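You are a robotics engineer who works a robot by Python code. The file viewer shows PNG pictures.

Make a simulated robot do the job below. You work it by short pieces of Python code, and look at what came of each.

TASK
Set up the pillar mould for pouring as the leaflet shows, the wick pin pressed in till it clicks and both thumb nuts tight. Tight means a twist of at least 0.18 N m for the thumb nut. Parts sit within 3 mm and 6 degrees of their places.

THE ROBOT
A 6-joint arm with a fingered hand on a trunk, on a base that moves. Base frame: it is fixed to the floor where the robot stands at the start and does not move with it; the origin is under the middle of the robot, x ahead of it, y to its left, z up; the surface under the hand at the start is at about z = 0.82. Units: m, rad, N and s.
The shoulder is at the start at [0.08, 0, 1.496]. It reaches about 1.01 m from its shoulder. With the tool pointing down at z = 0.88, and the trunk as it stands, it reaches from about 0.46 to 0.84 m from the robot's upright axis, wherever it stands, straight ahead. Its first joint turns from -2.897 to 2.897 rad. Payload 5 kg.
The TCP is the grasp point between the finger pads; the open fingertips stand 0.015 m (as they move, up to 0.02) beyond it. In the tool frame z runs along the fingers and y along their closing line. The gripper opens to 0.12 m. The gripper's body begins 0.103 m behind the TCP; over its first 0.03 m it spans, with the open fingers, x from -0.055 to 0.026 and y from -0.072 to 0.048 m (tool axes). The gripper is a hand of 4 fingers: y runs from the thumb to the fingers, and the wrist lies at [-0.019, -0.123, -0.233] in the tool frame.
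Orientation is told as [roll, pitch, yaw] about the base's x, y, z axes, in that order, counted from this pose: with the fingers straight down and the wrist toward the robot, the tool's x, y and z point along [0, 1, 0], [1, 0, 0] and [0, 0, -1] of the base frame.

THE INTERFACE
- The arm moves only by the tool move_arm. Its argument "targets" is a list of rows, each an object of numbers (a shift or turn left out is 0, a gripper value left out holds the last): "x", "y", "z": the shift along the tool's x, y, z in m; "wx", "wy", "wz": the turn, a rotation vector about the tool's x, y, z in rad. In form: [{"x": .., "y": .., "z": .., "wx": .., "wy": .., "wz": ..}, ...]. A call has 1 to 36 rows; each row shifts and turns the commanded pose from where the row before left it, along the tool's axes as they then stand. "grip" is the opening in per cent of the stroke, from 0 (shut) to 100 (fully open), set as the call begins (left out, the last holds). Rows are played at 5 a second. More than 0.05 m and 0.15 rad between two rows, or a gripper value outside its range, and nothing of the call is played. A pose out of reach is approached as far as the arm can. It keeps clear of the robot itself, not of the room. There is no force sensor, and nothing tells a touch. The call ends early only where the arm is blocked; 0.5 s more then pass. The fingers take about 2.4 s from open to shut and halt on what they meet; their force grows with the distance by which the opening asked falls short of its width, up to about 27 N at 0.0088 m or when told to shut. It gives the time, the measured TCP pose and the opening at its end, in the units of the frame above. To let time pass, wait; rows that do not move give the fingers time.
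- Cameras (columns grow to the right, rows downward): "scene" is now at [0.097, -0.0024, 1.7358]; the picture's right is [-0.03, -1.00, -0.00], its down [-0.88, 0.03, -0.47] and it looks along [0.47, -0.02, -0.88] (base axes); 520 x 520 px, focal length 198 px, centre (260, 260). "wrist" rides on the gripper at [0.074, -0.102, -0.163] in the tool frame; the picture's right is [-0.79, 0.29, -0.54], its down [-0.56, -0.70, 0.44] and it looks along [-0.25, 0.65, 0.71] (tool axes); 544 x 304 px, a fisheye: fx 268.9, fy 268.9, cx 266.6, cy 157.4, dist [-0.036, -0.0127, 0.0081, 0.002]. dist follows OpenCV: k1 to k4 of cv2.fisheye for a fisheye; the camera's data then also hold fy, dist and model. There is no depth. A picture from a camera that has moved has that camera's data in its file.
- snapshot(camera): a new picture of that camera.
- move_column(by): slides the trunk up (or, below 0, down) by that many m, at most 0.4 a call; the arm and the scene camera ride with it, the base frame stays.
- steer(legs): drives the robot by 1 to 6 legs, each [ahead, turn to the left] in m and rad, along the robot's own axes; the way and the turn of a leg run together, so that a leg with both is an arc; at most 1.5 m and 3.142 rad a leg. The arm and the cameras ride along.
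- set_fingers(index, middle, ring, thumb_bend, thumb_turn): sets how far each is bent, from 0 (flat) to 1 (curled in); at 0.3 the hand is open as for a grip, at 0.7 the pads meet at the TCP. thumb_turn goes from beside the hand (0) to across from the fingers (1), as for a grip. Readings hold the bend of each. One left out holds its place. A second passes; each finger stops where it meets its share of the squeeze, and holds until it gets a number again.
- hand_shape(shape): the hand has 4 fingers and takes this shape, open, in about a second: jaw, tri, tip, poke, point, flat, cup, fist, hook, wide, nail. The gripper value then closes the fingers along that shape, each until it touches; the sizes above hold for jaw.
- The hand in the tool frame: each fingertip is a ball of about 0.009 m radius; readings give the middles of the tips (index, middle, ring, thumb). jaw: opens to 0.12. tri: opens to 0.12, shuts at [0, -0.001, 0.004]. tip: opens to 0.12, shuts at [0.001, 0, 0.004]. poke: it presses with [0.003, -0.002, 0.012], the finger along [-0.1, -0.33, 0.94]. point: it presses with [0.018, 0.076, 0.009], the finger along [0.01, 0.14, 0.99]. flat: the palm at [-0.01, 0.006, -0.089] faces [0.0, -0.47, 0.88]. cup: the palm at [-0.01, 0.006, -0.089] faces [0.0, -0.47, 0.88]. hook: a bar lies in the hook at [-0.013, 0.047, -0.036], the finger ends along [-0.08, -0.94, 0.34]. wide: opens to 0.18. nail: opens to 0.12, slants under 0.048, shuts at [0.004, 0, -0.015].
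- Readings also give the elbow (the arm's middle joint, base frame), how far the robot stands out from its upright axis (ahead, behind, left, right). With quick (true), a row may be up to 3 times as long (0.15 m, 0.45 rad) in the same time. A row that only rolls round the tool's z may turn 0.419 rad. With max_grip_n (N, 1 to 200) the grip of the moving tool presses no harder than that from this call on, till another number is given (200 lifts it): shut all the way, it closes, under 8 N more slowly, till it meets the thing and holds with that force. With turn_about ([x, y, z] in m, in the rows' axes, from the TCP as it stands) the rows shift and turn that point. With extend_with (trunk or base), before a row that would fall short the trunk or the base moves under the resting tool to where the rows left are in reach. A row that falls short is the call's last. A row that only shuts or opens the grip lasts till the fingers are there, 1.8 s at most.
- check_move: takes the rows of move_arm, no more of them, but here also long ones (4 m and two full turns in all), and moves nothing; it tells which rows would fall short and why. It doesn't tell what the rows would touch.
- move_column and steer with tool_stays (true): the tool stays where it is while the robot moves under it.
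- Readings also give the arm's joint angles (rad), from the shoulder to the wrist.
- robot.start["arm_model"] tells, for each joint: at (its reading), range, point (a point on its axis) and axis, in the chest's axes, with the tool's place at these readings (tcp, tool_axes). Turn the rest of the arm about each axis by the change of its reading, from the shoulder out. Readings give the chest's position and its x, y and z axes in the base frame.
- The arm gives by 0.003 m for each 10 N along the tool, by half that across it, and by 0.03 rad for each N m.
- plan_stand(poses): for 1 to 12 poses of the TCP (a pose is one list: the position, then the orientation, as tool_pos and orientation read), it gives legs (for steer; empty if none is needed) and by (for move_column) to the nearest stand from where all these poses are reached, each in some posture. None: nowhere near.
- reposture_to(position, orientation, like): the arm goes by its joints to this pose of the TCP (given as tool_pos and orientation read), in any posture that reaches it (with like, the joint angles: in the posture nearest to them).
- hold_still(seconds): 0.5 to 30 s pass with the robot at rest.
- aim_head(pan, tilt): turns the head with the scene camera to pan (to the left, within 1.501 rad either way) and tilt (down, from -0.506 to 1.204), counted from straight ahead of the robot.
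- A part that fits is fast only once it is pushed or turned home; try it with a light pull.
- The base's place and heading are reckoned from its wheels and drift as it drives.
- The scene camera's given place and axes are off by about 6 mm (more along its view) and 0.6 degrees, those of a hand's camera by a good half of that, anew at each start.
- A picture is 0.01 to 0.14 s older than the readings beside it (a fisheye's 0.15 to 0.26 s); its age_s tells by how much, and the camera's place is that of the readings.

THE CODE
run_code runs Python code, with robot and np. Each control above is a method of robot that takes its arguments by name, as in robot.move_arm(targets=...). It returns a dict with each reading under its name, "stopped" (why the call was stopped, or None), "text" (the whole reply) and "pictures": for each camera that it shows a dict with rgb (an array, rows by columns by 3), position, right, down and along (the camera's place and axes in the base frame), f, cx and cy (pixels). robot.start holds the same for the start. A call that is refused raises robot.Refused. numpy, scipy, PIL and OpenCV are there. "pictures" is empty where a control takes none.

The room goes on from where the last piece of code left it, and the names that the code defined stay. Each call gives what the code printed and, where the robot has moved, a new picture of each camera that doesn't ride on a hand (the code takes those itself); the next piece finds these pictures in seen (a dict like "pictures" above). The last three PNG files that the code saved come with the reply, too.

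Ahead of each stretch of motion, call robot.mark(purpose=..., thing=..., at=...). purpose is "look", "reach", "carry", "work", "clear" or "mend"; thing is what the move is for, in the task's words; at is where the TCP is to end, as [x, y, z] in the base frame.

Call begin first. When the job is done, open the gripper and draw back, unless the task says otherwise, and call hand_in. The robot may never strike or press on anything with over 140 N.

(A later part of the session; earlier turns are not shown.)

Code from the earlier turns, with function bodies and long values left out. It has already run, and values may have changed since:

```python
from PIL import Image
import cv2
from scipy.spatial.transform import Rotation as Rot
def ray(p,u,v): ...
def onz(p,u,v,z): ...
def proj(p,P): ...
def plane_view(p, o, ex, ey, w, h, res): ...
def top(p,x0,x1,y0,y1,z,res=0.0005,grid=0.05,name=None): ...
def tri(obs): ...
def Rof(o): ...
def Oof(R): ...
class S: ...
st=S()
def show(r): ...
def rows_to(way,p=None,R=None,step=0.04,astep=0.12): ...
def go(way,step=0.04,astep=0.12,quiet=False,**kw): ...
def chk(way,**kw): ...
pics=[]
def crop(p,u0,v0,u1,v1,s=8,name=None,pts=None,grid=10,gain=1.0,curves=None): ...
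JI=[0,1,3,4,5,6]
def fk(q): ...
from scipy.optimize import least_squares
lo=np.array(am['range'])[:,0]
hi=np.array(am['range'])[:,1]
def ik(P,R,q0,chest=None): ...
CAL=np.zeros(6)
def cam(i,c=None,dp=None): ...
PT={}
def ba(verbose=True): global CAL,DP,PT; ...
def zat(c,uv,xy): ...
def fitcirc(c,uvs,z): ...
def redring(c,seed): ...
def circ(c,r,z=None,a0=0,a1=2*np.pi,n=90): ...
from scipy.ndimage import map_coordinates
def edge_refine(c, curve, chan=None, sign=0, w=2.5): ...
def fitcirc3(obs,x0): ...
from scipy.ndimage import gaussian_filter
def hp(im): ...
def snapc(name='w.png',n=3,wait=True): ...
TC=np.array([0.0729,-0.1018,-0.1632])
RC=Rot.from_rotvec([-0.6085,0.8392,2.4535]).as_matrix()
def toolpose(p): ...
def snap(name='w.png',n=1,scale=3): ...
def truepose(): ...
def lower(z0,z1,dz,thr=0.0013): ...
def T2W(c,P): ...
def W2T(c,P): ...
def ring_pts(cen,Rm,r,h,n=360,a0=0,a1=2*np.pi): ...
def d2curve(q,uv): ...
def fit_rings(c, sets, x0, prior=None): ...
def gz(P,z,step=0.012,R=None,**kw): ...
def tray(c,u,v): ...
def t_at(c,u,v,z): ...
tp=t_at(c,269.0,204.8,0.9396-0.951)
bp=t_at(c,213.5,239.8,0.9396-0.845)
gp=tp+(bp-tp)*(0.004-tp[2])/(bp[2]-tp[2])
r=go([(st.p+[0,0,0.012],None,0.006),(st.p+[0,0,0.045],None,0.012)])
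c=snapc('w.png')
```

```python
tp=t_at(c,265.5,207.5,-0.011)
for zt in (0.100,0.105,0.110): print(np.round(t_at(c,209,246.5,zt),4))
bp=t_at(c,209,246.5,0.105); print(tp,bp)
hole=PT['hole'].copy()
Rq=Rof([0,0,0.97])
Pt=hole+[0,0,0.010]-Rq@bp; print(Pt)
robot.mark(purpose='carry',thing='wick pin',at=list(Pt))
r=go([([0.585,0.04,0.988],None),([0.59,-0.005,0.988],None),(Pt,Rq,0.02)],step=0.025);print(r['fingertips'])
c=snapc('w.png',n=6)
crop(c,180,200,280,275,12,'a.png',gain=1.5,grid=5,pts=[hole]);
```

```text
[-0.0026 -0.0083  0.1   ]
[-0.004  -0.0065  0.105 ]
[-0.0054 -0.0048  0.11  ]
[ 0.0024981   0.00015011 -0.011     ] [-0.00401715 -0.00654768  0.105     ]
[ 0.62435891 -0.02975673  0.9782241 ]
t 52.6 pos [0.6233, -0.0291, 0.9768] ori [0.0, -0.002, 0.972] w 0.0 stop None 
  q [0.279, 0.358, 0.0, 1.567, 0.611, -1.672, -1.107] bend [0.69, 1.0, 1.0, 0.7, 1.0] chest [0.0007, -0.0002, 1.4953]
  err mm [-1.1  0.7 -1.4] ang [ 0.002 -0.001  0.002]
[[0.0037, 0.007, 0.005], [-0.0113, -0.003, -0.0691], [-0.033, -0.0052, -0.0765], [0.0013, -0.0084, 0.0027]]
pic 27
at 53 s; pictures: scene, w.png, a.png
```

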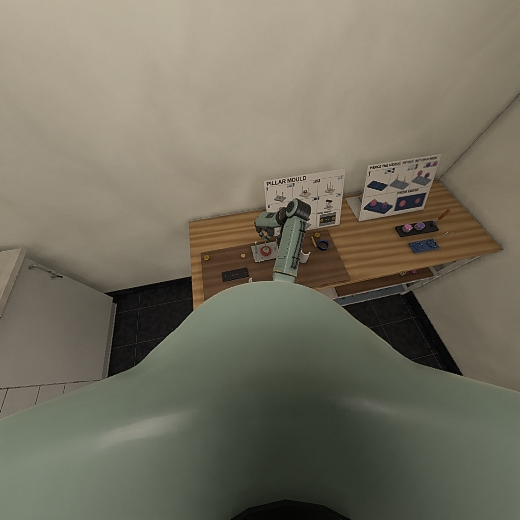

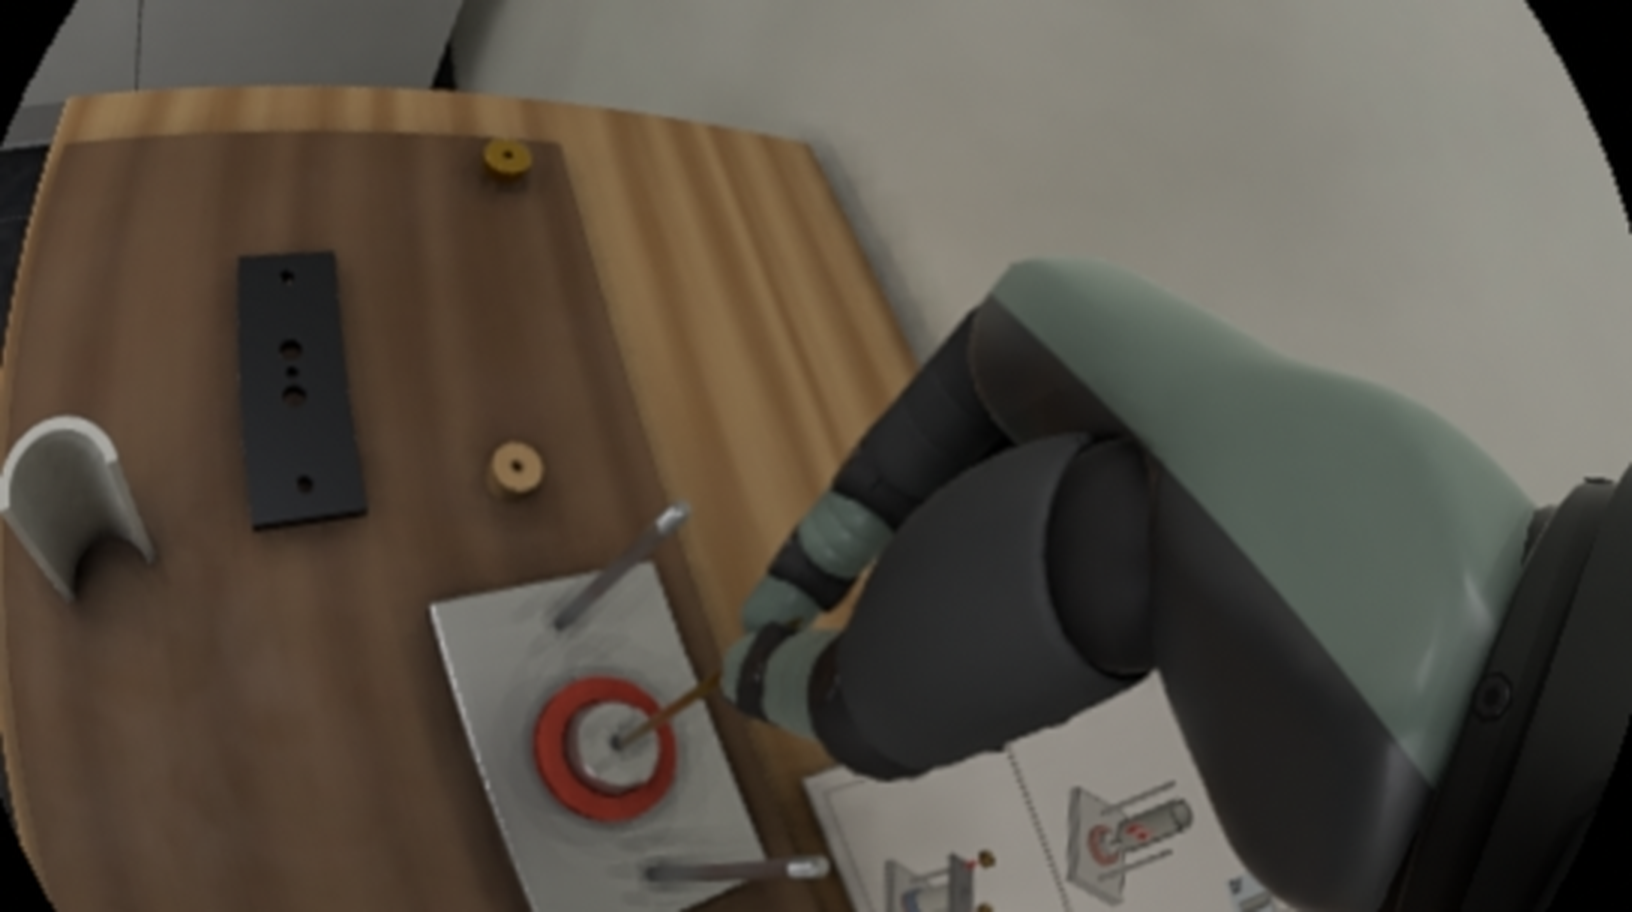

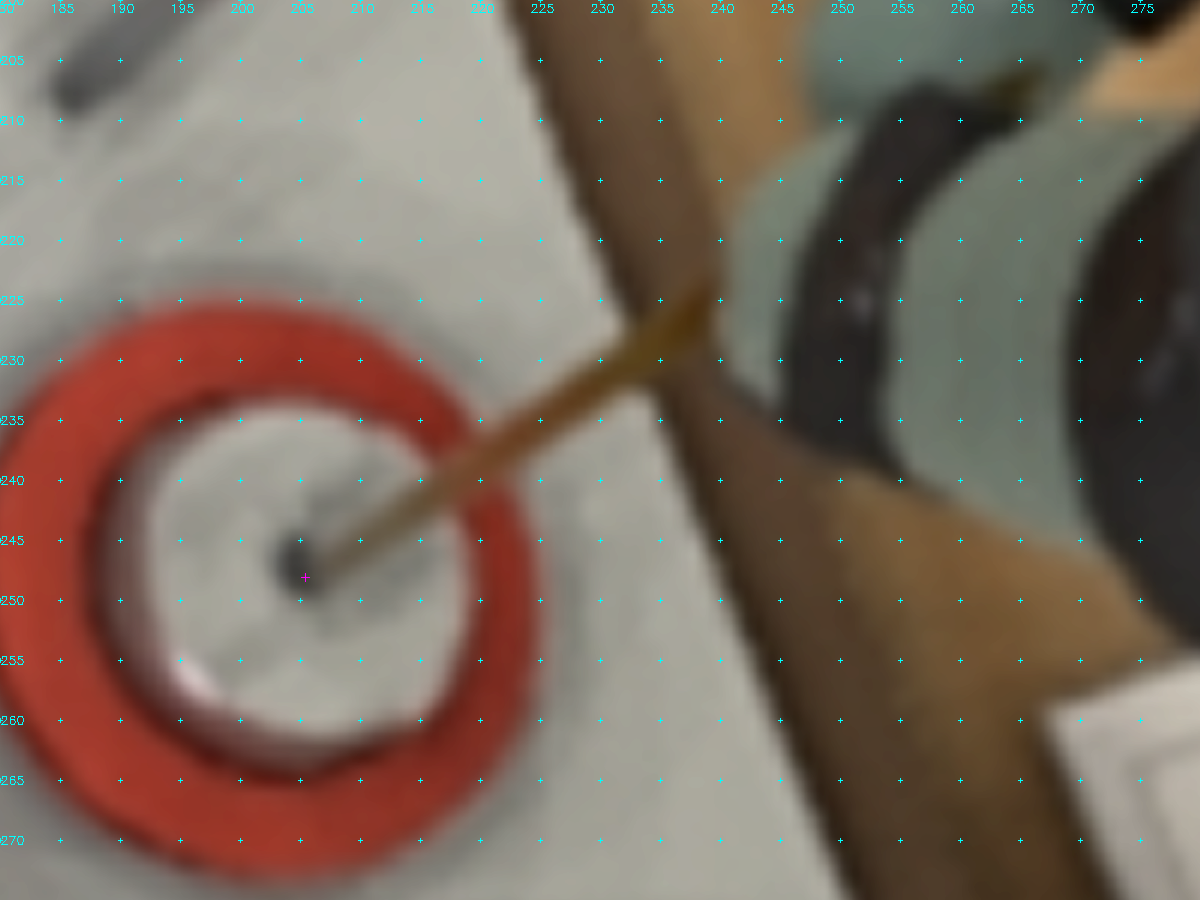

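```python
def scene_avg(n=8):
    p=robot.snapshot(camera='scene')['pictures']['scene']; acc=p['rgb'].astype(float)
    for i in range(n-1): acc+=robot.snapshot(camera='scene')['pictures']['scene']['rgb']
    p['rgb']=(acc/n).round().astype(np.uint8); return p
sc=scene_avg()
for zt in (0.100,0.105,0.110): print(np.round(t_at(c,206.3,248.4,zt),4),'hole in tool',np.round(t_at(c,205.6,247.2,st.p[2]-0.8632),4))
crop(sc,245,215,290,265,22,'a.png',gain=1.4,grid=5,pts=[hole,PT['pLt'],PT['pRt'],PT['pLb'],PT['cFL'],PT['cBL'],PT['cFR']])
crop(c,190,232,225,262,30,'b.png',gain=1.5,grid=5);
```

```text
[-0.0008 -0.0117  0.1   ] hole in tool [-0.0036 -0.0059  0.115 ]
[-0.0022 -0.01    0.105 ] hole in tool [-0.0036 -0.0059  0.115 ]
[-0.0035 -0.0084  0.11  ] hole in tool [-0.0036 -0.0059  0.115 ]
at 53 s; pictures: a.png, b.png
```

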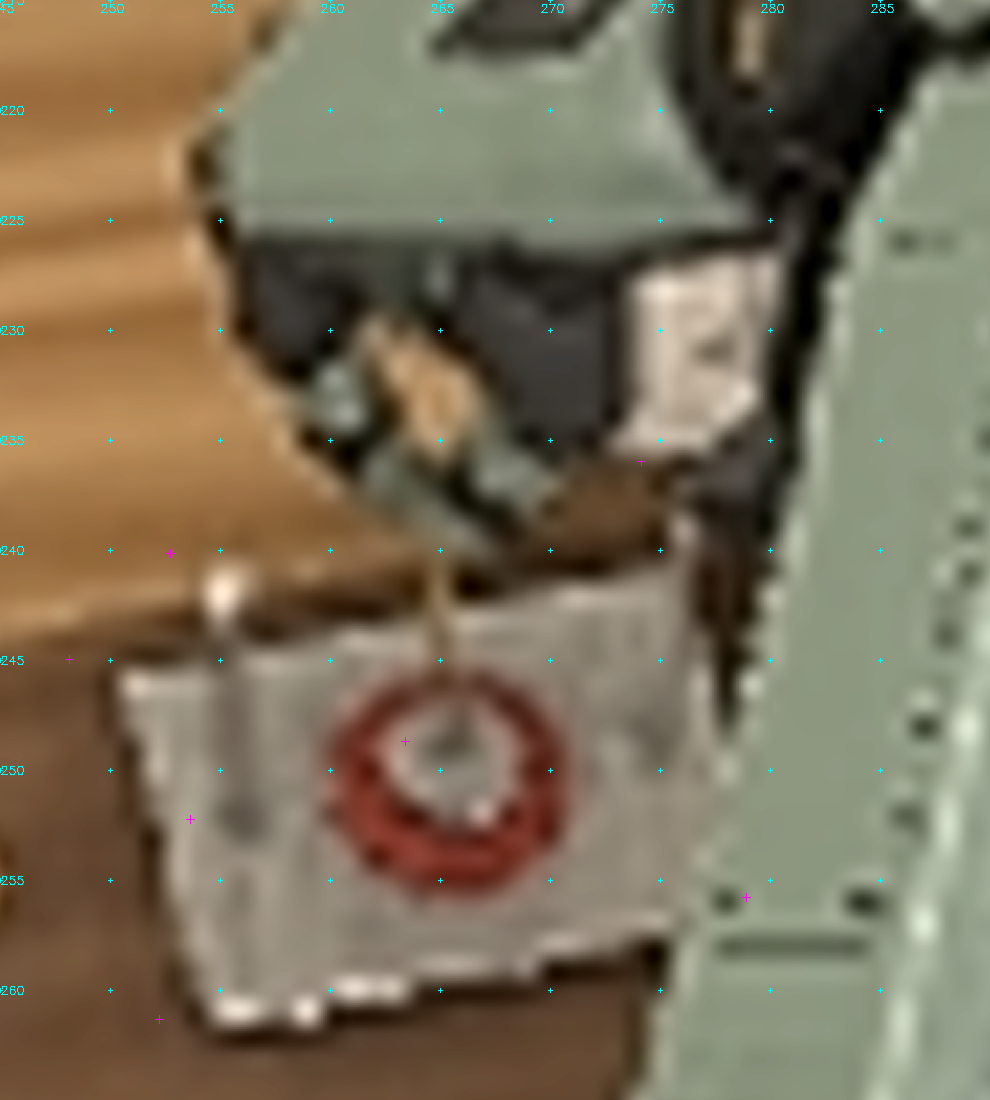

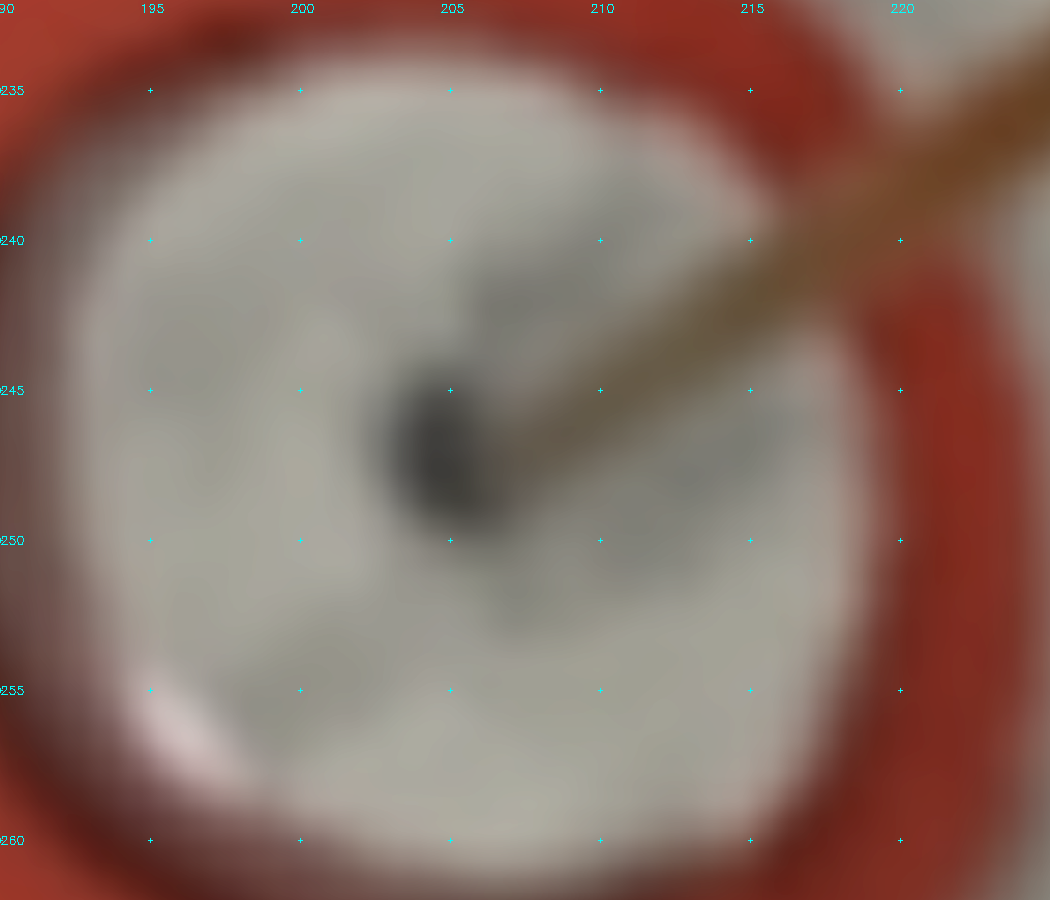

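```python
holeC=st.p+st.R@t_at(c,205.6,247.2,st.p[2]-0.8632); print(holeC)
bp=t_at(c,206.3,248.4,0.106); d=(bp-tp)/np.linalg.norm(bp-tp)
ax=np.cross(d,[0,0,1]); Rv=Rq@Rot.from_rotvec(ax/np.linalg.norm(ax)*np.arcsin(np.linalg.norm(ax))).as_matrix(); print(Rv@d)
Pt=holeC+[0,0,0.003]-Rv@bp
r=go([(Pt,Rv)],astep=0.035,step=0.006)
c=snapc(None,n=6)
crop(c,180,200,280,275,12,'a.png',gain=1.5,grid=5,pts=[hole]);
crop(c,190,232,225,262,30,'b.png',gain=1.5,grid=5);
```

```text
[ 0.62402025 -0.03665955  0.8632    ]
[-5.99479392e-18 -4.42292953e-20 -1.00000000e+00]
t 54.1 pos [0.6262, -0.0381, 0.9725] ori [0.044, -0.084, 0.966] w 0.0 stop None 
  q [0.335, 0.37, 0.0, 1.501, 0.714, -1.655, -1.147] bend [0.7, 1.0, 1.0, 0.7, 1.0] chest [0.0009, -0.0003, 1.4953]
  err mm [ 0.1 -0.9 -0.1] ang [ 0.001  0.001 -0.002]
pic 28
at 55 s; pictures: scene, a.png, b.png
```

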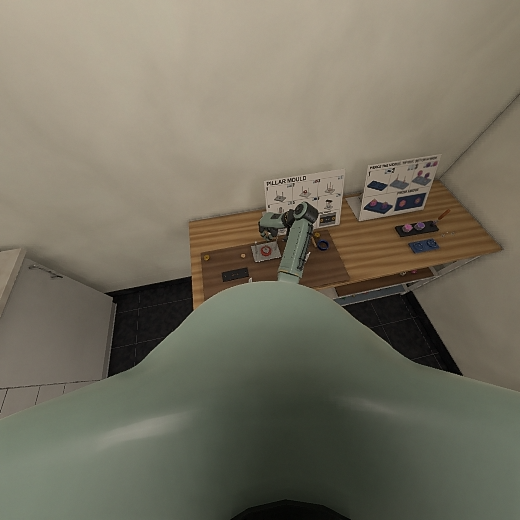

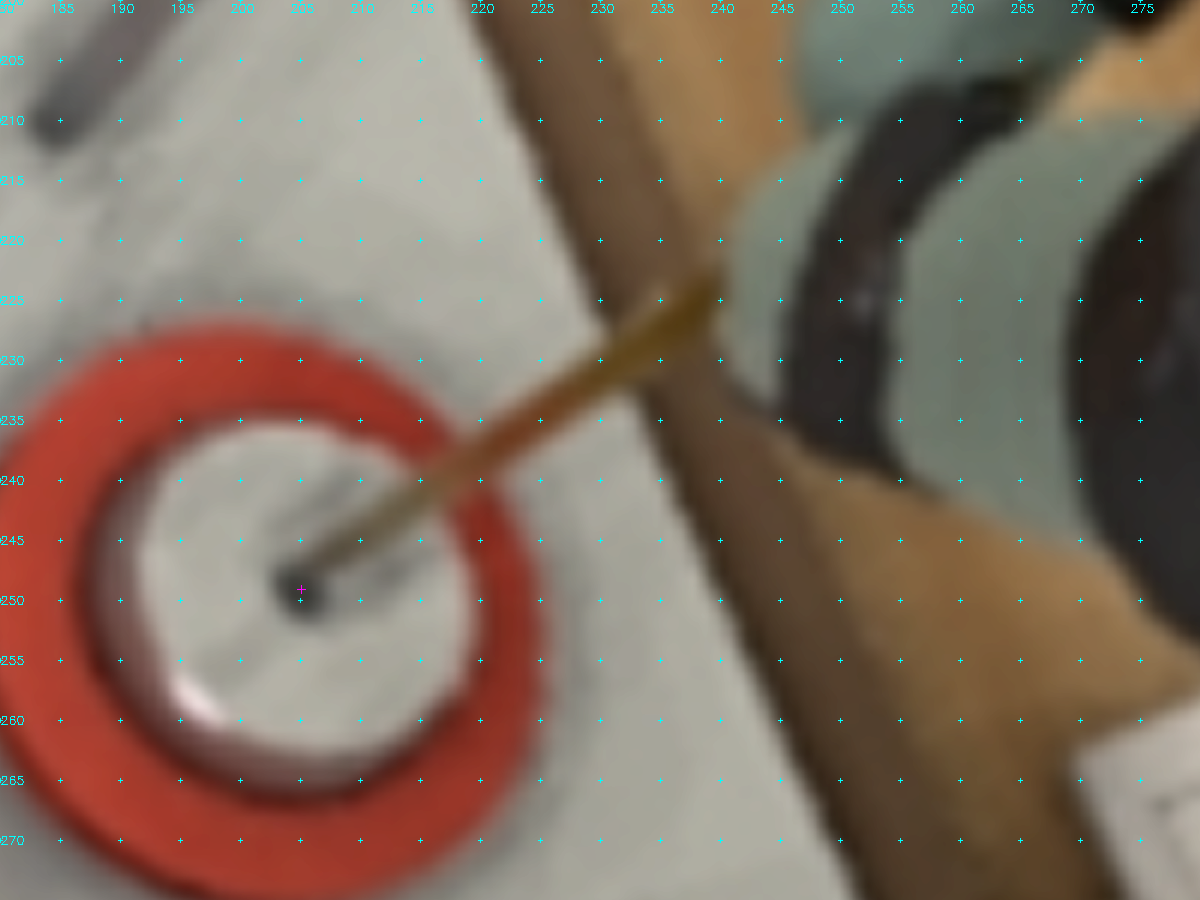

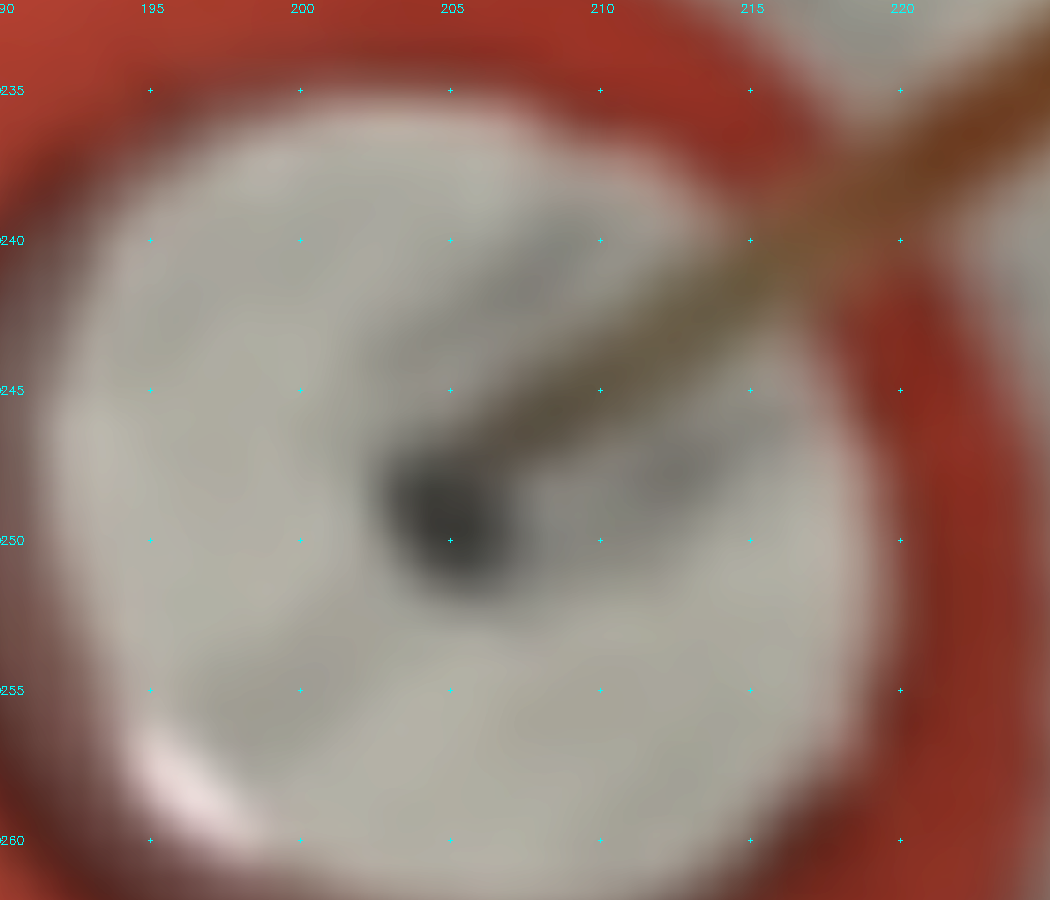

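```python
dv=onz(c,206.5,248.5,0.866)-onz(c,205.9,247.4,0.866); print(dv)
P1=st.p+dv
robot.mark(purpose='work',thing='wick pin',at=[P1[0],P1[1],0.955])
r=go([(P1+[0,0,-0.001],None),(P1+[0,0,-0.010],None,0.003)]);print(r['fingertips'])
c=snapc(None,n=6)
crop(c,180,200,280,275,12,'a.png',gain=1.5,grid=5,pts=[hole]);
```

```text
[ 0.00042919 -0.00128021  0.        ]
t 55.7 pos [0.6271, -0.0369, 0.9616] ori [0.045, -0.086, 0.966] w 0.0 stop None 
  q [0.337, 0.368, 0.0, 1.471, 0.712, -1.632, -1.169] bend [0.7, 1.0, 1.0, 0.7, 1.0] chest [0.0009, -0.0002, 1.4953]
  err mm [ 0.5  1.5 -1. ] ang [ 0.003  0.001 -0.002]
[[0.0042, 0.0081, 0.0052], [-0.0113, -0.003, -0.0691], [-0.033, -0.0052, -0.0765], [0.0013, -0.0084, 0.0027]]
pic 29
at 56 s; pictures: scene, a.png
```

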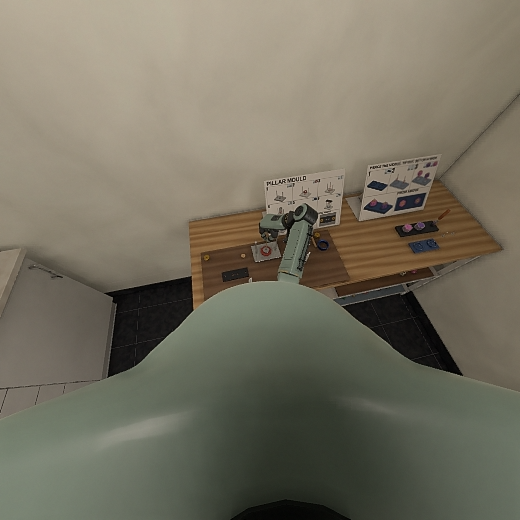

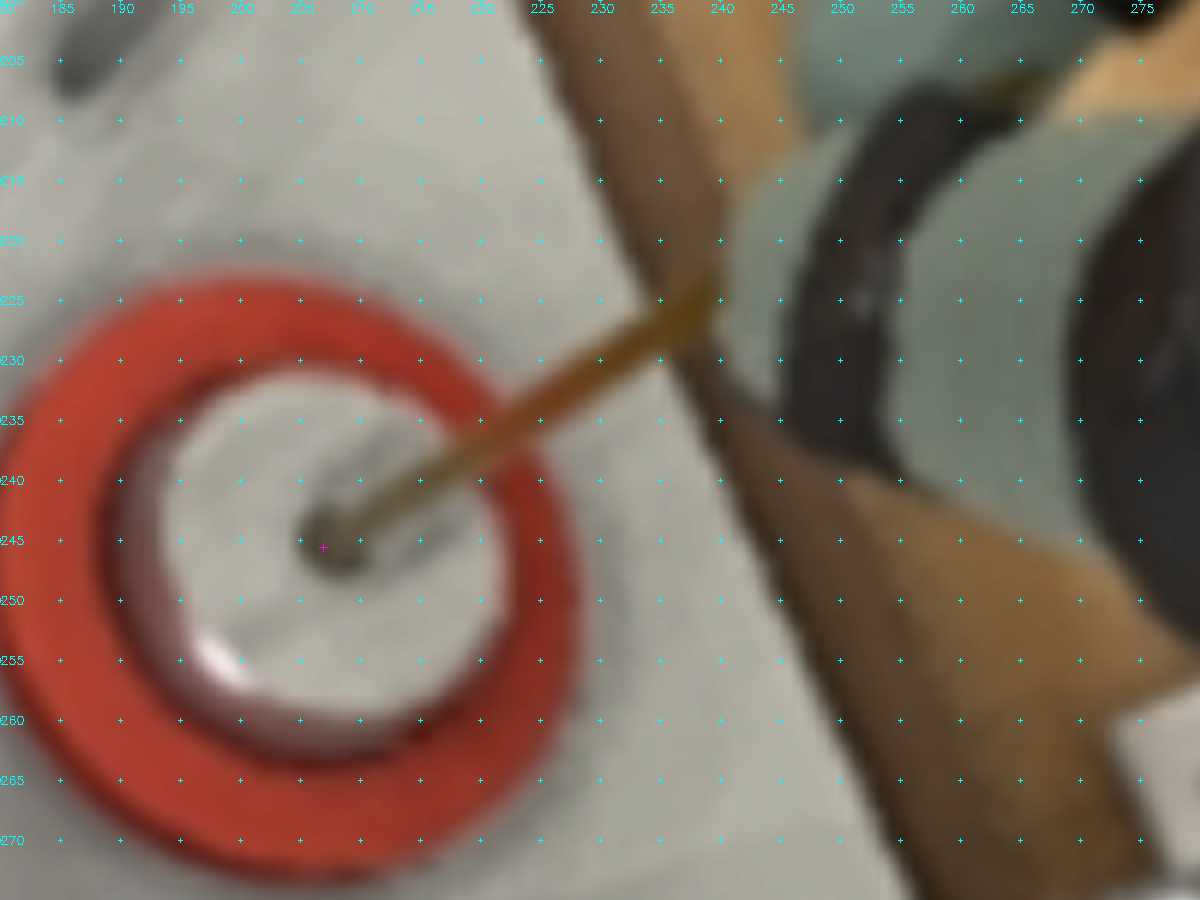

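```python
def cam_at(p,P,R,cal=None):
    q=dict(p); M=R@RC; q['position']=P+R@TC; q['right'],q['down'],q['along']=M.T; q['tool_pos']=np.array(P); q['tool_R']=R
    return cam(q,cal)
def gray(c): return gaussian_filter(c['rgb'].astype(np.float32).mean(2),0.6)
def patch(c,g,X,half,res):
    a=np.arange(-half,half+1e-9,res); U,V=np.meshgrid(a,a); Pw=np.stack([X[0]+U,X[1]+V,np.full_like(U,X[2])],-1)
    uv=proj(c,Pw); ok=(uv[...,0].min()>2)&(uv[...,0].max()<541)&(uv[...,1].min()>2)&(uv[...,1].max()<301)
    return map_coordinates(g,[uv[...,1],uv[...,0]],order=3,mode='nearest'),ok
def localize(p,P,R,ref,names,verbose=True,sig_r=0.004):
    g0=gray(ref); g1=gray(p); c1=cam_at(p,P,R); ob=[]
    for k in names:
        X=PT[k]; T_,ok0=patch(ref,g0,X,0.006,0.0005); I_,ok1=patch(c1,g1,X,0.013,0.0005)
        if not(ok0 and ok1): continue
        m=cv2.matchTemplate(I_.astype(np.float32),T_.astype(np.float32),cv2.TM_CCOEFF_NORMED); j,i=np.unravel_index(m.argmax(),m.shape)
        if m[j,i]<0.85 or not(0<i<m.shape[1]-1 and 0<j<m.shape[0]-1): continue
        Hh=np.array([[m[j,i+1]-2*m[j,i]+m[j,i-1],(m[j+1,i+1]+m[j-1,i-1]-m[j+1,i-1]-m[j-1,i+1])/4],[0,m[j+1,i]-2*m[j,i]+m[j-1,i]]]);Hh[1,0]=Hh[0,1]
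        dd=-np.linalg.solve(Hh,[(m[j,i+1]-m[j,i-1])/2,(m[j+1,i]-m[j-1,i])/2]); dd=np.clip(dd,-1,1)
        ob.append((k,X,proj(c1,X+np.r_[(np.array([i,j])+dd-14)*0.0005,0])))
    def f(x):
        cc=cam_at(p,P+x[:3],Rot.from_rotvec(x[3:]).as_matrix()@R)
        return np.concatenate([(proj(cc,X)-uv)/0.2 for k,X,uv in ob]+[x[:3]/0.005,x[3:]/sig_r])
    s=least_squares(f,np.zeros(6),loss='soft_l1',x_scale=1e-3)
    if verbose: print('  loc n=%d'%len(ob),'dP mm',np.round(s.x[:3]*1e3,2),'dR',np.round(s.x[3:]*1e3,1),'rms px %.2f'%(np.std(s.fun[:-6])*0.2))
    return cam_at(p,P+s.x[:3],Rot.from_rotvec(s.x[3:]).as_matrix()@R)
LM=['cFL','cBL','cFR','pLt','pRt','pinb','plR','plC','plL','plFR','plBR','plFL','plBL','nutL','h2B']
REF=cam(17,CAL,DP[17])
for i in (27,28): localize(pics[i],pics[i]['tool_pos'],pics[i]['tool_R'],REF,LM)
ref29=localize(pics[29],st.p,st.R,REF,LM)
def quick(n=2):
    p=robot.snapshot(camera='wrist')['pictures']['wrist']; return p
st.r=robot.move_arm(targets=[{}],grip=0,max_grip_n=25); print(st.r['fingertips'])
strip=[]
def press_step(dz,ref=None):
    r=go([(st.p+[0,0,-dz],None,0.003),(None or st.p+[0,0,-dz],None)],quiet=True)
    p=snap(None,2); cc=localize(p,st.p,st.R,ref29 if ref is None else ref,LM)
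    print('cmd z %.4f true z %.4f'%(st.p[2],cc['tool_pos'][2]),r['fingertips'][0],r['fingertips'][3],r['stopped'])
    im=crop(cc,195,195,285,260,5,gain=1.6,grid=5); cv2.putText(im,'%.4f'%st.p[2],(300,310),0,0.7,(255,255,255),2); strip.append(im)
    return cc
for k in range(3): cc=press_step(0.003)
Image.fromarray(np.hstack(strip)).save('a.png')
```

```text
loc n=12 dP mm [ 0.61 -0.39  0.91] dR [-3.7  0.4  3.4] rms px 0.37
  loc n=12 dP mm [ 0.27  0.09 -0.84] dR [ 1.5 -1.2  1.4] rms px 0.27
  loc n=12 dP mm [-0.71 -1.4  -4.59] dR [14.4 -4.3 -3.4] rms px 0.63
[[0.0031, 0.007, 0.005], [-0.0113, -0.003, -0.0691], [-0.033, -0.0052, -0.0765], [0.0003, -0.008, 0.0028]]
pic 30
  loc n=14 dP mm [-0.3  -1.25 -3.23] dR [12.5 -3.  -3.2] rms px 0.13
cmd z 0.9596 true z 0.9564 [0.0031, 0.007, 0.005] [0.0003, -0.008, 0.0028] None
pic 31
  loc n=14 dP mm [-0.78 -1.2  -2.13] dR [13.  -1.6 -2.2] rms px 0.15
cmd z 0.9566 true z 0.9545 [0.0031, 0.007, 0.005] [0.0003, -0.008, 0.0028] None
pic 32
  loc n=13 dP mm [-2.14 -0.24 -3.78] dR [14.  -4.1 -2.6] rms px 1.14
cmd z 0.9536 true z 0.9499 [0.0031, 0.007, 0.005] [0.0003, -0.008, 0.0028] None
at 59 s; pictures: scene, a.png
```

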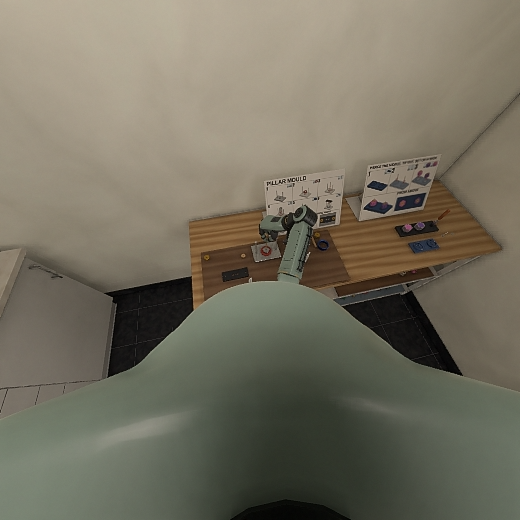

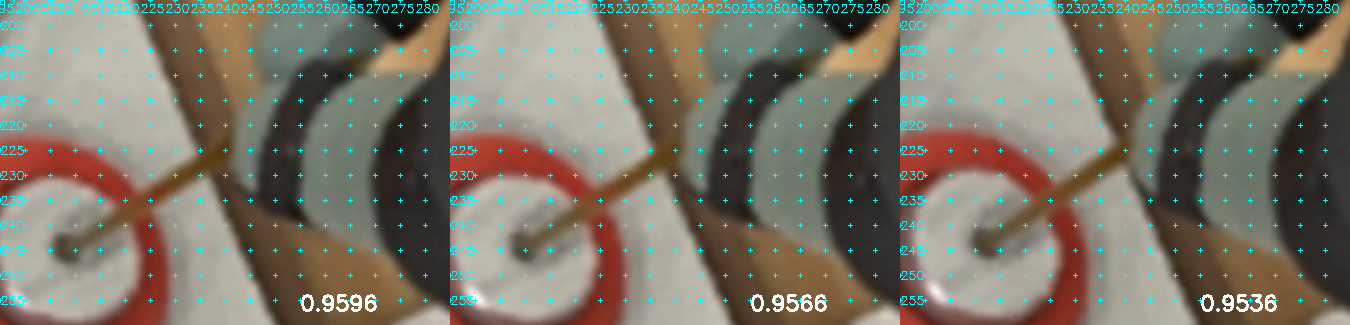

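```python
def localize(p,P,R,ref,names,verbose=True,sig_r=0.003,det=False):
    g0=gray(ref); g1=gray(p); c1=cam_at(p,P,R); ob=[]
    for k in names:
        X=PT[k]; T_,ok0=patch(ref,g0,X,0.007,0.0005); I_,ok1=patch(c1,g1,X,0.014,0.0005)
        if not(ok0 and ok1): continue
        m=cv2.matchTemplate(I_.astype(np.float32),T_.astype(np.float32),cv2.TM_CCOEFF_NORMED); j,i=np.unravel_index(m.argmax(),m.shape)
        if m[j,i]<0.9 or not(0<i<m.shape[1]-1 and 0<j<m.shape[0]-1): continue
        Hh=np.array([[m[j,i+1]-2*m[j,i]+m[j,i-1],(m[j+1,i+1]+m[j-1,i-1]-m[j+1,i-1]-m[j-1,i+1])/4],[0,m[j+1,i]-2*m[j,i]+m[j-1,i]]]);Hh[1,0]=Hh[0,1]
        dd=-np.linalg.solve(Hh,[(m[j,i+1]-m[j,i-1])/2,(m[j+1,i]-m[j-1,i])/2]); dd=np.clip(dd,-1,1)
        ob.append((k,X,proj(c1,X+np.r_[(np.array([i,j])+dd-14)*0.0005,0])))
    def f(x):
        cc=cam_at(p,P+x[:3],Rot.from_rotvec(x[3:]).as_matrix()@R)
        return np.concatenate([(proj(cc,X)-uv)/0.25 for k,X,uv in ob]+[x[:3]/0.004,x[3:]/sig_r])
    while True:
        s=least_squares(f,np.zeros(6),x_scale=1e-3); e=np.linalg.norm(s.fun[:-6].reshape(-1,2),axis=1)*0.25
        if len(ob)>4 and e.max()>0.7: ob.pop(int(e.argmax()))
        else: break
    if verbose: print('  loc n=%d'%len(ob),'dP mm',np.round(s.x[:3]*1e3,2),'dR',np.round(s.x[3:]*1e3,1),'rms px %.2f'%(np.sqrt((e**2).mean()) if len(e) else 0), [o[0] for o in ob] if det else '')
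    return cam_at(p,P+s.x[:3],Rot.from_rotvec(s.x[3:]).as_matrix()@R)
LM=['cFL','cBL','cFR','pinb','plR','plC','plL','plFR','plBR','plFL','plBL','nutL','h2B']
ref29=localize(pics[29],st.p+[0,0,0.009],st.R,REF,LM,det=True)
for i,dz in ((30,0.006),(31,0.003),(32,0)): localize(pics[i],st.p+[0,0,dz],st.R,ref29,LM)
ims=[crop(cam(i),245,195,280,220,12,gain=2,grid=5) for i in (29,30,31,32)]
Image.fromarray(np.vstack([np.hstack(ims[:2]),np.hstack(ims[2:])])).save('a.png')
```

```text
loc n=11 dP mm [ 0.71 -1.18 -0.46] dR [1.1 0.6 1.1] rms px 0.26 ['cFL', 'cBL', 'plR', 'plC', 'plL', 'plFR', 'plBR', 'plFL', 'plBL', 'nutL', 'h2B']
  loc n=12 dP mm [ 0.84 -1.02  0.61] dR [0.2 0.2 0.5] rms px 0.15 
  loc n=12 dP mm [ 0.12 -1.08  1.66] dR [1.1 0.7 0.6] rms px 0.15 
  loc n=12 dP mm [-0.85 -0.71  0.71] dR [1.3 0.9 1.4] rms px 0.13
at 59 s; pictures: a.png
```

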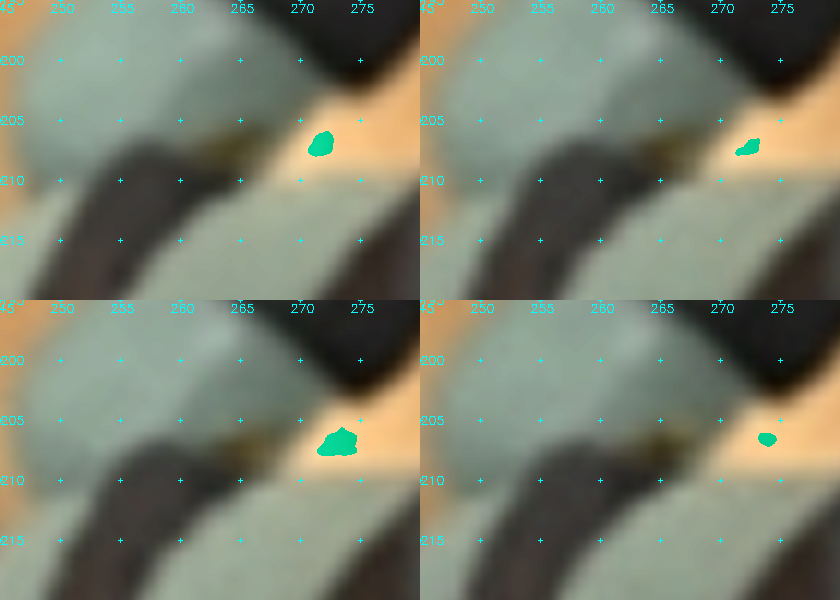

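```python
strip=[]
for k in range(3):
    cc=press_step(0.003)
    if cc['tool_pos'][2]-st.p[2]>0.005: break
Image.fromarray(np.hstack(strip)).save('a.png')
ims=[crop(cam(i),245,195,280,220,12,gain=1.6,grid=5) for i in range(len(pics)-4,len(pics))]
Image.fromarray(np.vstack([np.hstack(ims[:2]),np.hstack(ims[2:])])).save('b.png')
```

```text
pic 33
  loc n=12 dP mm [-0.35 -0.64  2.9 ] dR [2.2 0.1 1.3] rms px 0.15 
cmd z 0.9506 true z 0.9536 [0.0029, 0.0063, 0.0041] [0.0003, -0.008, 0.0028] None
pic 34
  loc n=11 dP mm [-0.29 -1.11  5.79] dR [ 2.1 -1.   1.5] rms px 0.15 
cmd z 0.9476 true z 0.9534 [0.0035, 0.0063, 0.0058] [0.0009, -0.008, 0.003] None
at 60 s; pictures: scene, a.png, b.png
```

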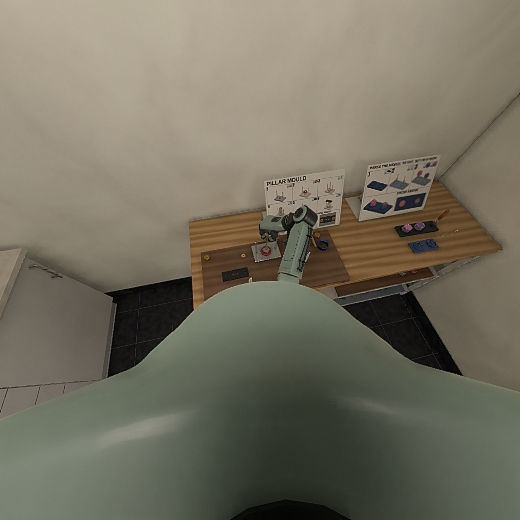

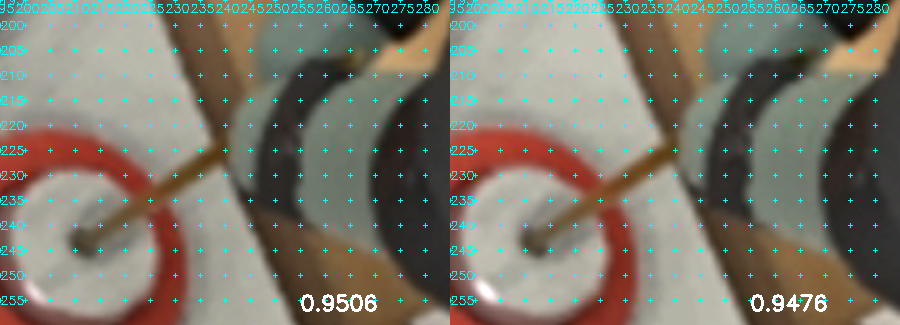

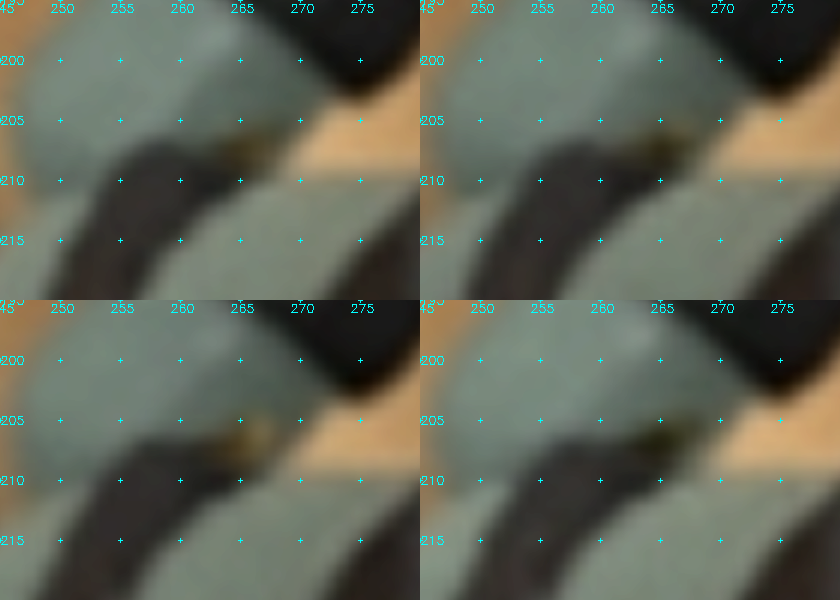

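```python
strip=[]
cc=press_step(-0.0062)
cc=press_step(-0.0018)
Image.fromarray(np.hstack(strip)).save('a.png')
ims=[crop(cam(i),245,195,280,220,12,gain=1.6,grid=5) for i in range(len(pics)-2,len(pics))]
Image.fromarray(np.hstack(ims[:2])).save('b.png')
```

```text
pic 35
  loc n=12 dP mm [-0.82 -1.15  0.28] dR [ 2.  -0.1  1.7] rms px 0.14 
cmd z 0.9538 true z 0.9541 [0.0035, 0.0063, 0.0058] [-0.0001, -0.0079, 0.0033] None
pic 36
  loc n=12 dP mm [-0.47 -1.01 -1.02] dR [1.  0.3 0.4] rms px 0.15 
cmd z 0.9556 true z 0.9546 [0.0026, 0.0083, 0.0046] [0.0005, -0.0077, 0.0036] None
at 61 s; pictures: scene, a.png, b.png
```

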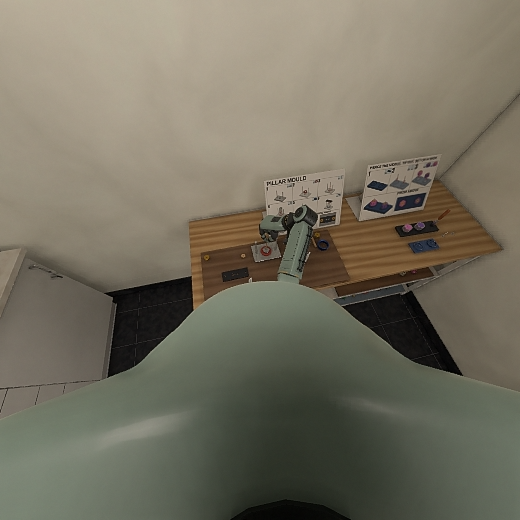

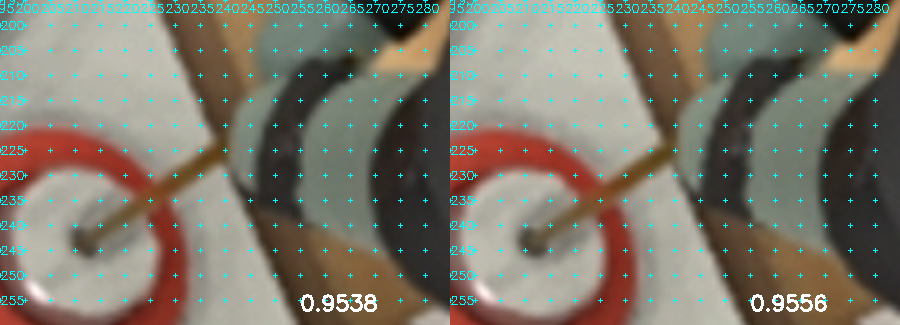

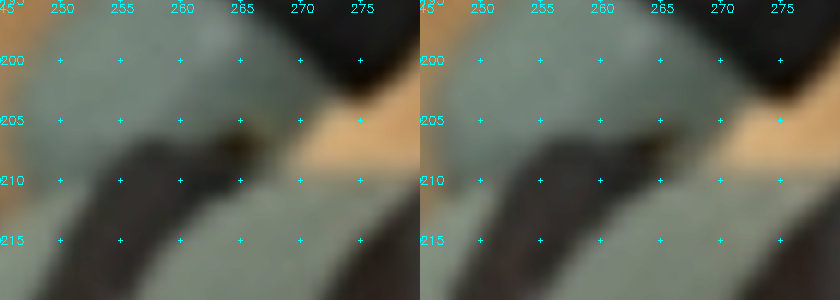

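```python
strip=[]
cc=press_step(-0.0016)
```

```text
pic 37
  loc n=12 dP mm [-0.5  -0.94 -1.98] dR [0.3 0.3 1.5] rms px 0.16 
cmd z 0.9572 true z 0.9553 [0.0028, 0.0069, 0.0052] [0.0005, -0.0077, 0.0036] None
at 62 s; pictures: scene
```

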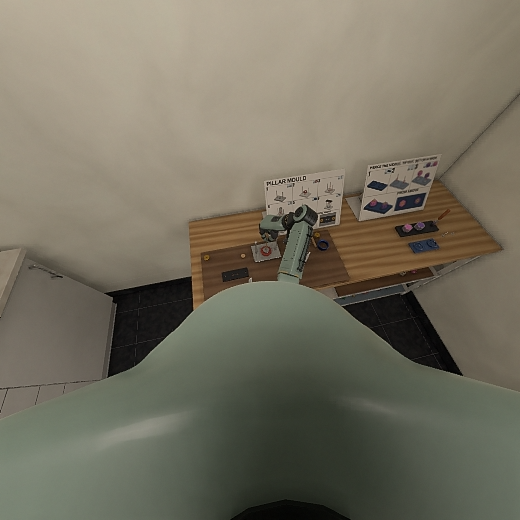

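```python
cc=press_step(0.0065)
robot.mark(purpose='clear',thing='wick pin',at=[st.p[0],st.p[1],1.0])
r=go([(st.p+[0,0,0.0028],None)],quiet=True)
r=robot.move_arm(targets=[{}],grip=25,max_grip_n=200); st.r=r; show(r)
c=snapc(None); crop(c,180,170,300,275,9,'a.png',gain=1.5,grid=5,pts=[hole,[hole[0],hole[1],0.9645]]);
def t_atx(c,u,v,x):
    o_,d=tray(c,u,v); return o_+d*(x-o_[0])/d[0]
c22=cam(22)
for nm,uv,x in (('itip',(263.3,193.5),0.001),('DIP',(274,180),0.003),('mid',(287,165),0.005),('PIP',(298,148),0.007),('MCP',(335,112),0.012),('ttip',(247,241),0),('tIP',(250,244),0),('tprox',(260,248),0),('tMCP',(285,252),0),('then',(325,215),0)):
    print(nm,np.round(t_atx(c22,*uv,x),4))
def scan(P,yaws,lean,q0,chest=(0,0,1.495)):
    q=np.array(q0);out=[]
    for y in yaws:
        R=Rof([0,0,y])@Rot.from_rotvec([0,lean,0]).as_matrix()
        q,e=ik(np.array(P),R,q,chest); m=np.minimum(q-lo,hi-q)[JI]; out.append('%.2f:%s'%(y,'ok(%.2f j%d)'%(m.min(),JI[m.argmin()]) if e<1e-3 else 'X%d'%(e*1e3)))
    print(P,'lean',lean,' '.join(out))
q0=st.r['joint angles']
for lean in (0,-0.3,0.3):
    scan([0.624,-0.037,0.93],[1.0,1.4,1.773],lean,q0); scan([0.624,-0.037,1.05],[1.0,1.4,1.773],lean,q0)
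    scan([0.624,-0.037,0.93],[0.5,0,-0.5,-1.0,-1.369],lean,q0); scan([0.624,-0.037,1.05],[0.5,0,-0.5,-1.0,-1.369],lean,q0)
    scan([0.578,-0.227,0.91],[1.0,1.337],lean,q0);scan([0.578,-0.227,0.91],[0.5,0,-0.6,-1.2,-1.805],lean,q0); scan([0.427,0.027,0.91],[1.0,0.445],lean,q0); print()
```

```text
pic 38
  loc n=12 dP mm [-0.72 -0.79  3.2 ] dR [2.  0.  0.1] rms px 0.17 
cmd z 0.9507 true z 0.9539 [0.0028, 0.0069, 0.0052] [0.0014, -0.0083, 0.0032] None
t 64.9 pos [0.6263, -0.0376, 0.953] ori [0.043, -0.084, 0.966] w 0.0317 stop None 
  q [0.337, 0.363, 0.0, 1.452, 0.71, -1.614, -1.183] bend [0.59, 0.93, 0.95, 0.59, 1.0] chest [0.0005, -0.0004, 1.4955]
pic 39
itip [0.001  0.0211 0.0056]
DIP [ 0.003   0.0266 -0.0097]
mid [ 0.005   0.031  -0.0271]
PIP [ 0.007   0.0392 -0.0396]
MCP [ 0.012   0.0386 -0.0828]
ttip [ 0.     -0.0228  0.0047]
tIP [ 0.     -0.0268 -0.0021]
tprox [ 0.     -0.0333 -0.0189]
tMCP [ 0.     -0.0418 -0.0487]
then [ 0.     -0.0268 -0.0749]
[0.624, -0.037, 0.93] lean 0 1.00:ok(0.42 j5) 1.40:ok(0.25 j5) 1.77:ok(0.13 j5)
[0.624, -0.037, 1.05] lean 0 1.00:ok(0.16 j5) 1.40:ok(0.01 j5) 1.77:X42
[0.624, -0.037, 0.93] lean 0 0.50:ok(0.64 j5) 0.00:ok(0.77 j5) -0.50:ok(0.70 j5) -1.00:ok(0.47 j5) -1.37:ok(0.28 j5)
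[0.624, -0.037, 1.05] lean 0 0.50:ok(0.34 j5) 0.00:ok(0.43 j5) -0.50:ok(0.37 j5) -1.00:ok(0.19 j5) -1.37:ok(0.03 j5)
[0.578, -0.227, 0.91] lean 0 1.00:ok(0.32 j5) 1.34:ok(0.20 j5)
[0.578, -0.227, 0.91] lean 0 0.50:ok(0.53 j5) 0.00:ok(0.74 j5) -0.60:ok(0.82 j5) -1.20:ok(0.60 j5) -1.80:ok(0.29 j5)
[0.427, 0.027, 0.91] lean 0 1.00:ok(0.38 j5) 0.45:ok(0.43 j3)

[0.624, -0.037, 0.93] lean -0.3 1.00:ok(0.62 j5) 1.40:ok(0.41 j5) 1.77:ok(0.22 j5)
[0.624, -0.037, 1.05] lean -0.3 1.00:ok(0.33 j5) 1.40:ok(0.16 j5) 1.77:X3
[0.624, -0.037, 0.93] lean -0.3 0.50:ok(0.79 j3) 0.00:ok(0.79 j5) -0.50:ok(0.56 j5) -1.00:ok(0.30 j5) -1.37:ok(0.14 j5)
[0.624, -0.037, 1.05] lean -0.3 0.50:ok(0.48 j5) 0.00:ok(0.46 j5) -0.50:ok(0.29 j5) -1.00:ok(0.07 j5) -1.37:X30
[0.578, -0.227, 0.91] lean -0.3 1.00:ok(0.48 j5) 1.34:ok(0.30 j5)
[0.578, -0.227, 0.91] lean -0.3 0.50:ok(0.74 j5) 0.00:ok(0.84 j3) -0.60:ok(0.75 j5) -1.20:ok(0.43 j5) -1.80:ok(0.16 j5)
[0.427, 0.027, 0.91] lean -0.3 1.00:ok(0.43 j3) 0.45:ok(0.38 j3)

[0.624, -0.037, 0.93] lean 0.3 1.00:ok(0.30 j5) 1.40:ok(0.21 j5) 1.77:X2
[0.624, -0.037, 1.05] lean 0.3 1.00:ok(0.06 j5) 1.40:X23 1.77:X30
[0.624, -0.037, 0.93] lean 0.3 0.50:ok(0.51 j5) 0.00:ok(0.74 j5) -0.50:ok(0.77 j3) -1.00:ok(0.72 j5) -1.37:ok(0.50 j5)
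[0.624, -0.037, 1.05] lean 0.3 0.50:ok(0.26 j5) 0.00:ok(0.43 j5) -0.50:ok(0.51 j5) -1.00:ok(0.40 j5) -1.37:ok(0.23 j5)
[0.578, -0.227, 0.91] lean 0.3 1.00:ok(0.28 j5) 1.34:X6
[0.578, -0.227, 0.91] lean 0.3 0.50:ok(0.41 j5) 0.00:ok(0.63 j5) -0.60:ok(0.88 j3) -1.20:ok(0.82 j3) -1.80:ok(0.50 j5)
[0.427, 0.027, 0.91] lean 0.3 1.00:ok(0.17 j5) 0.45:ok(0.50 j5)
at 65 s; pictures: scene, a.png
```

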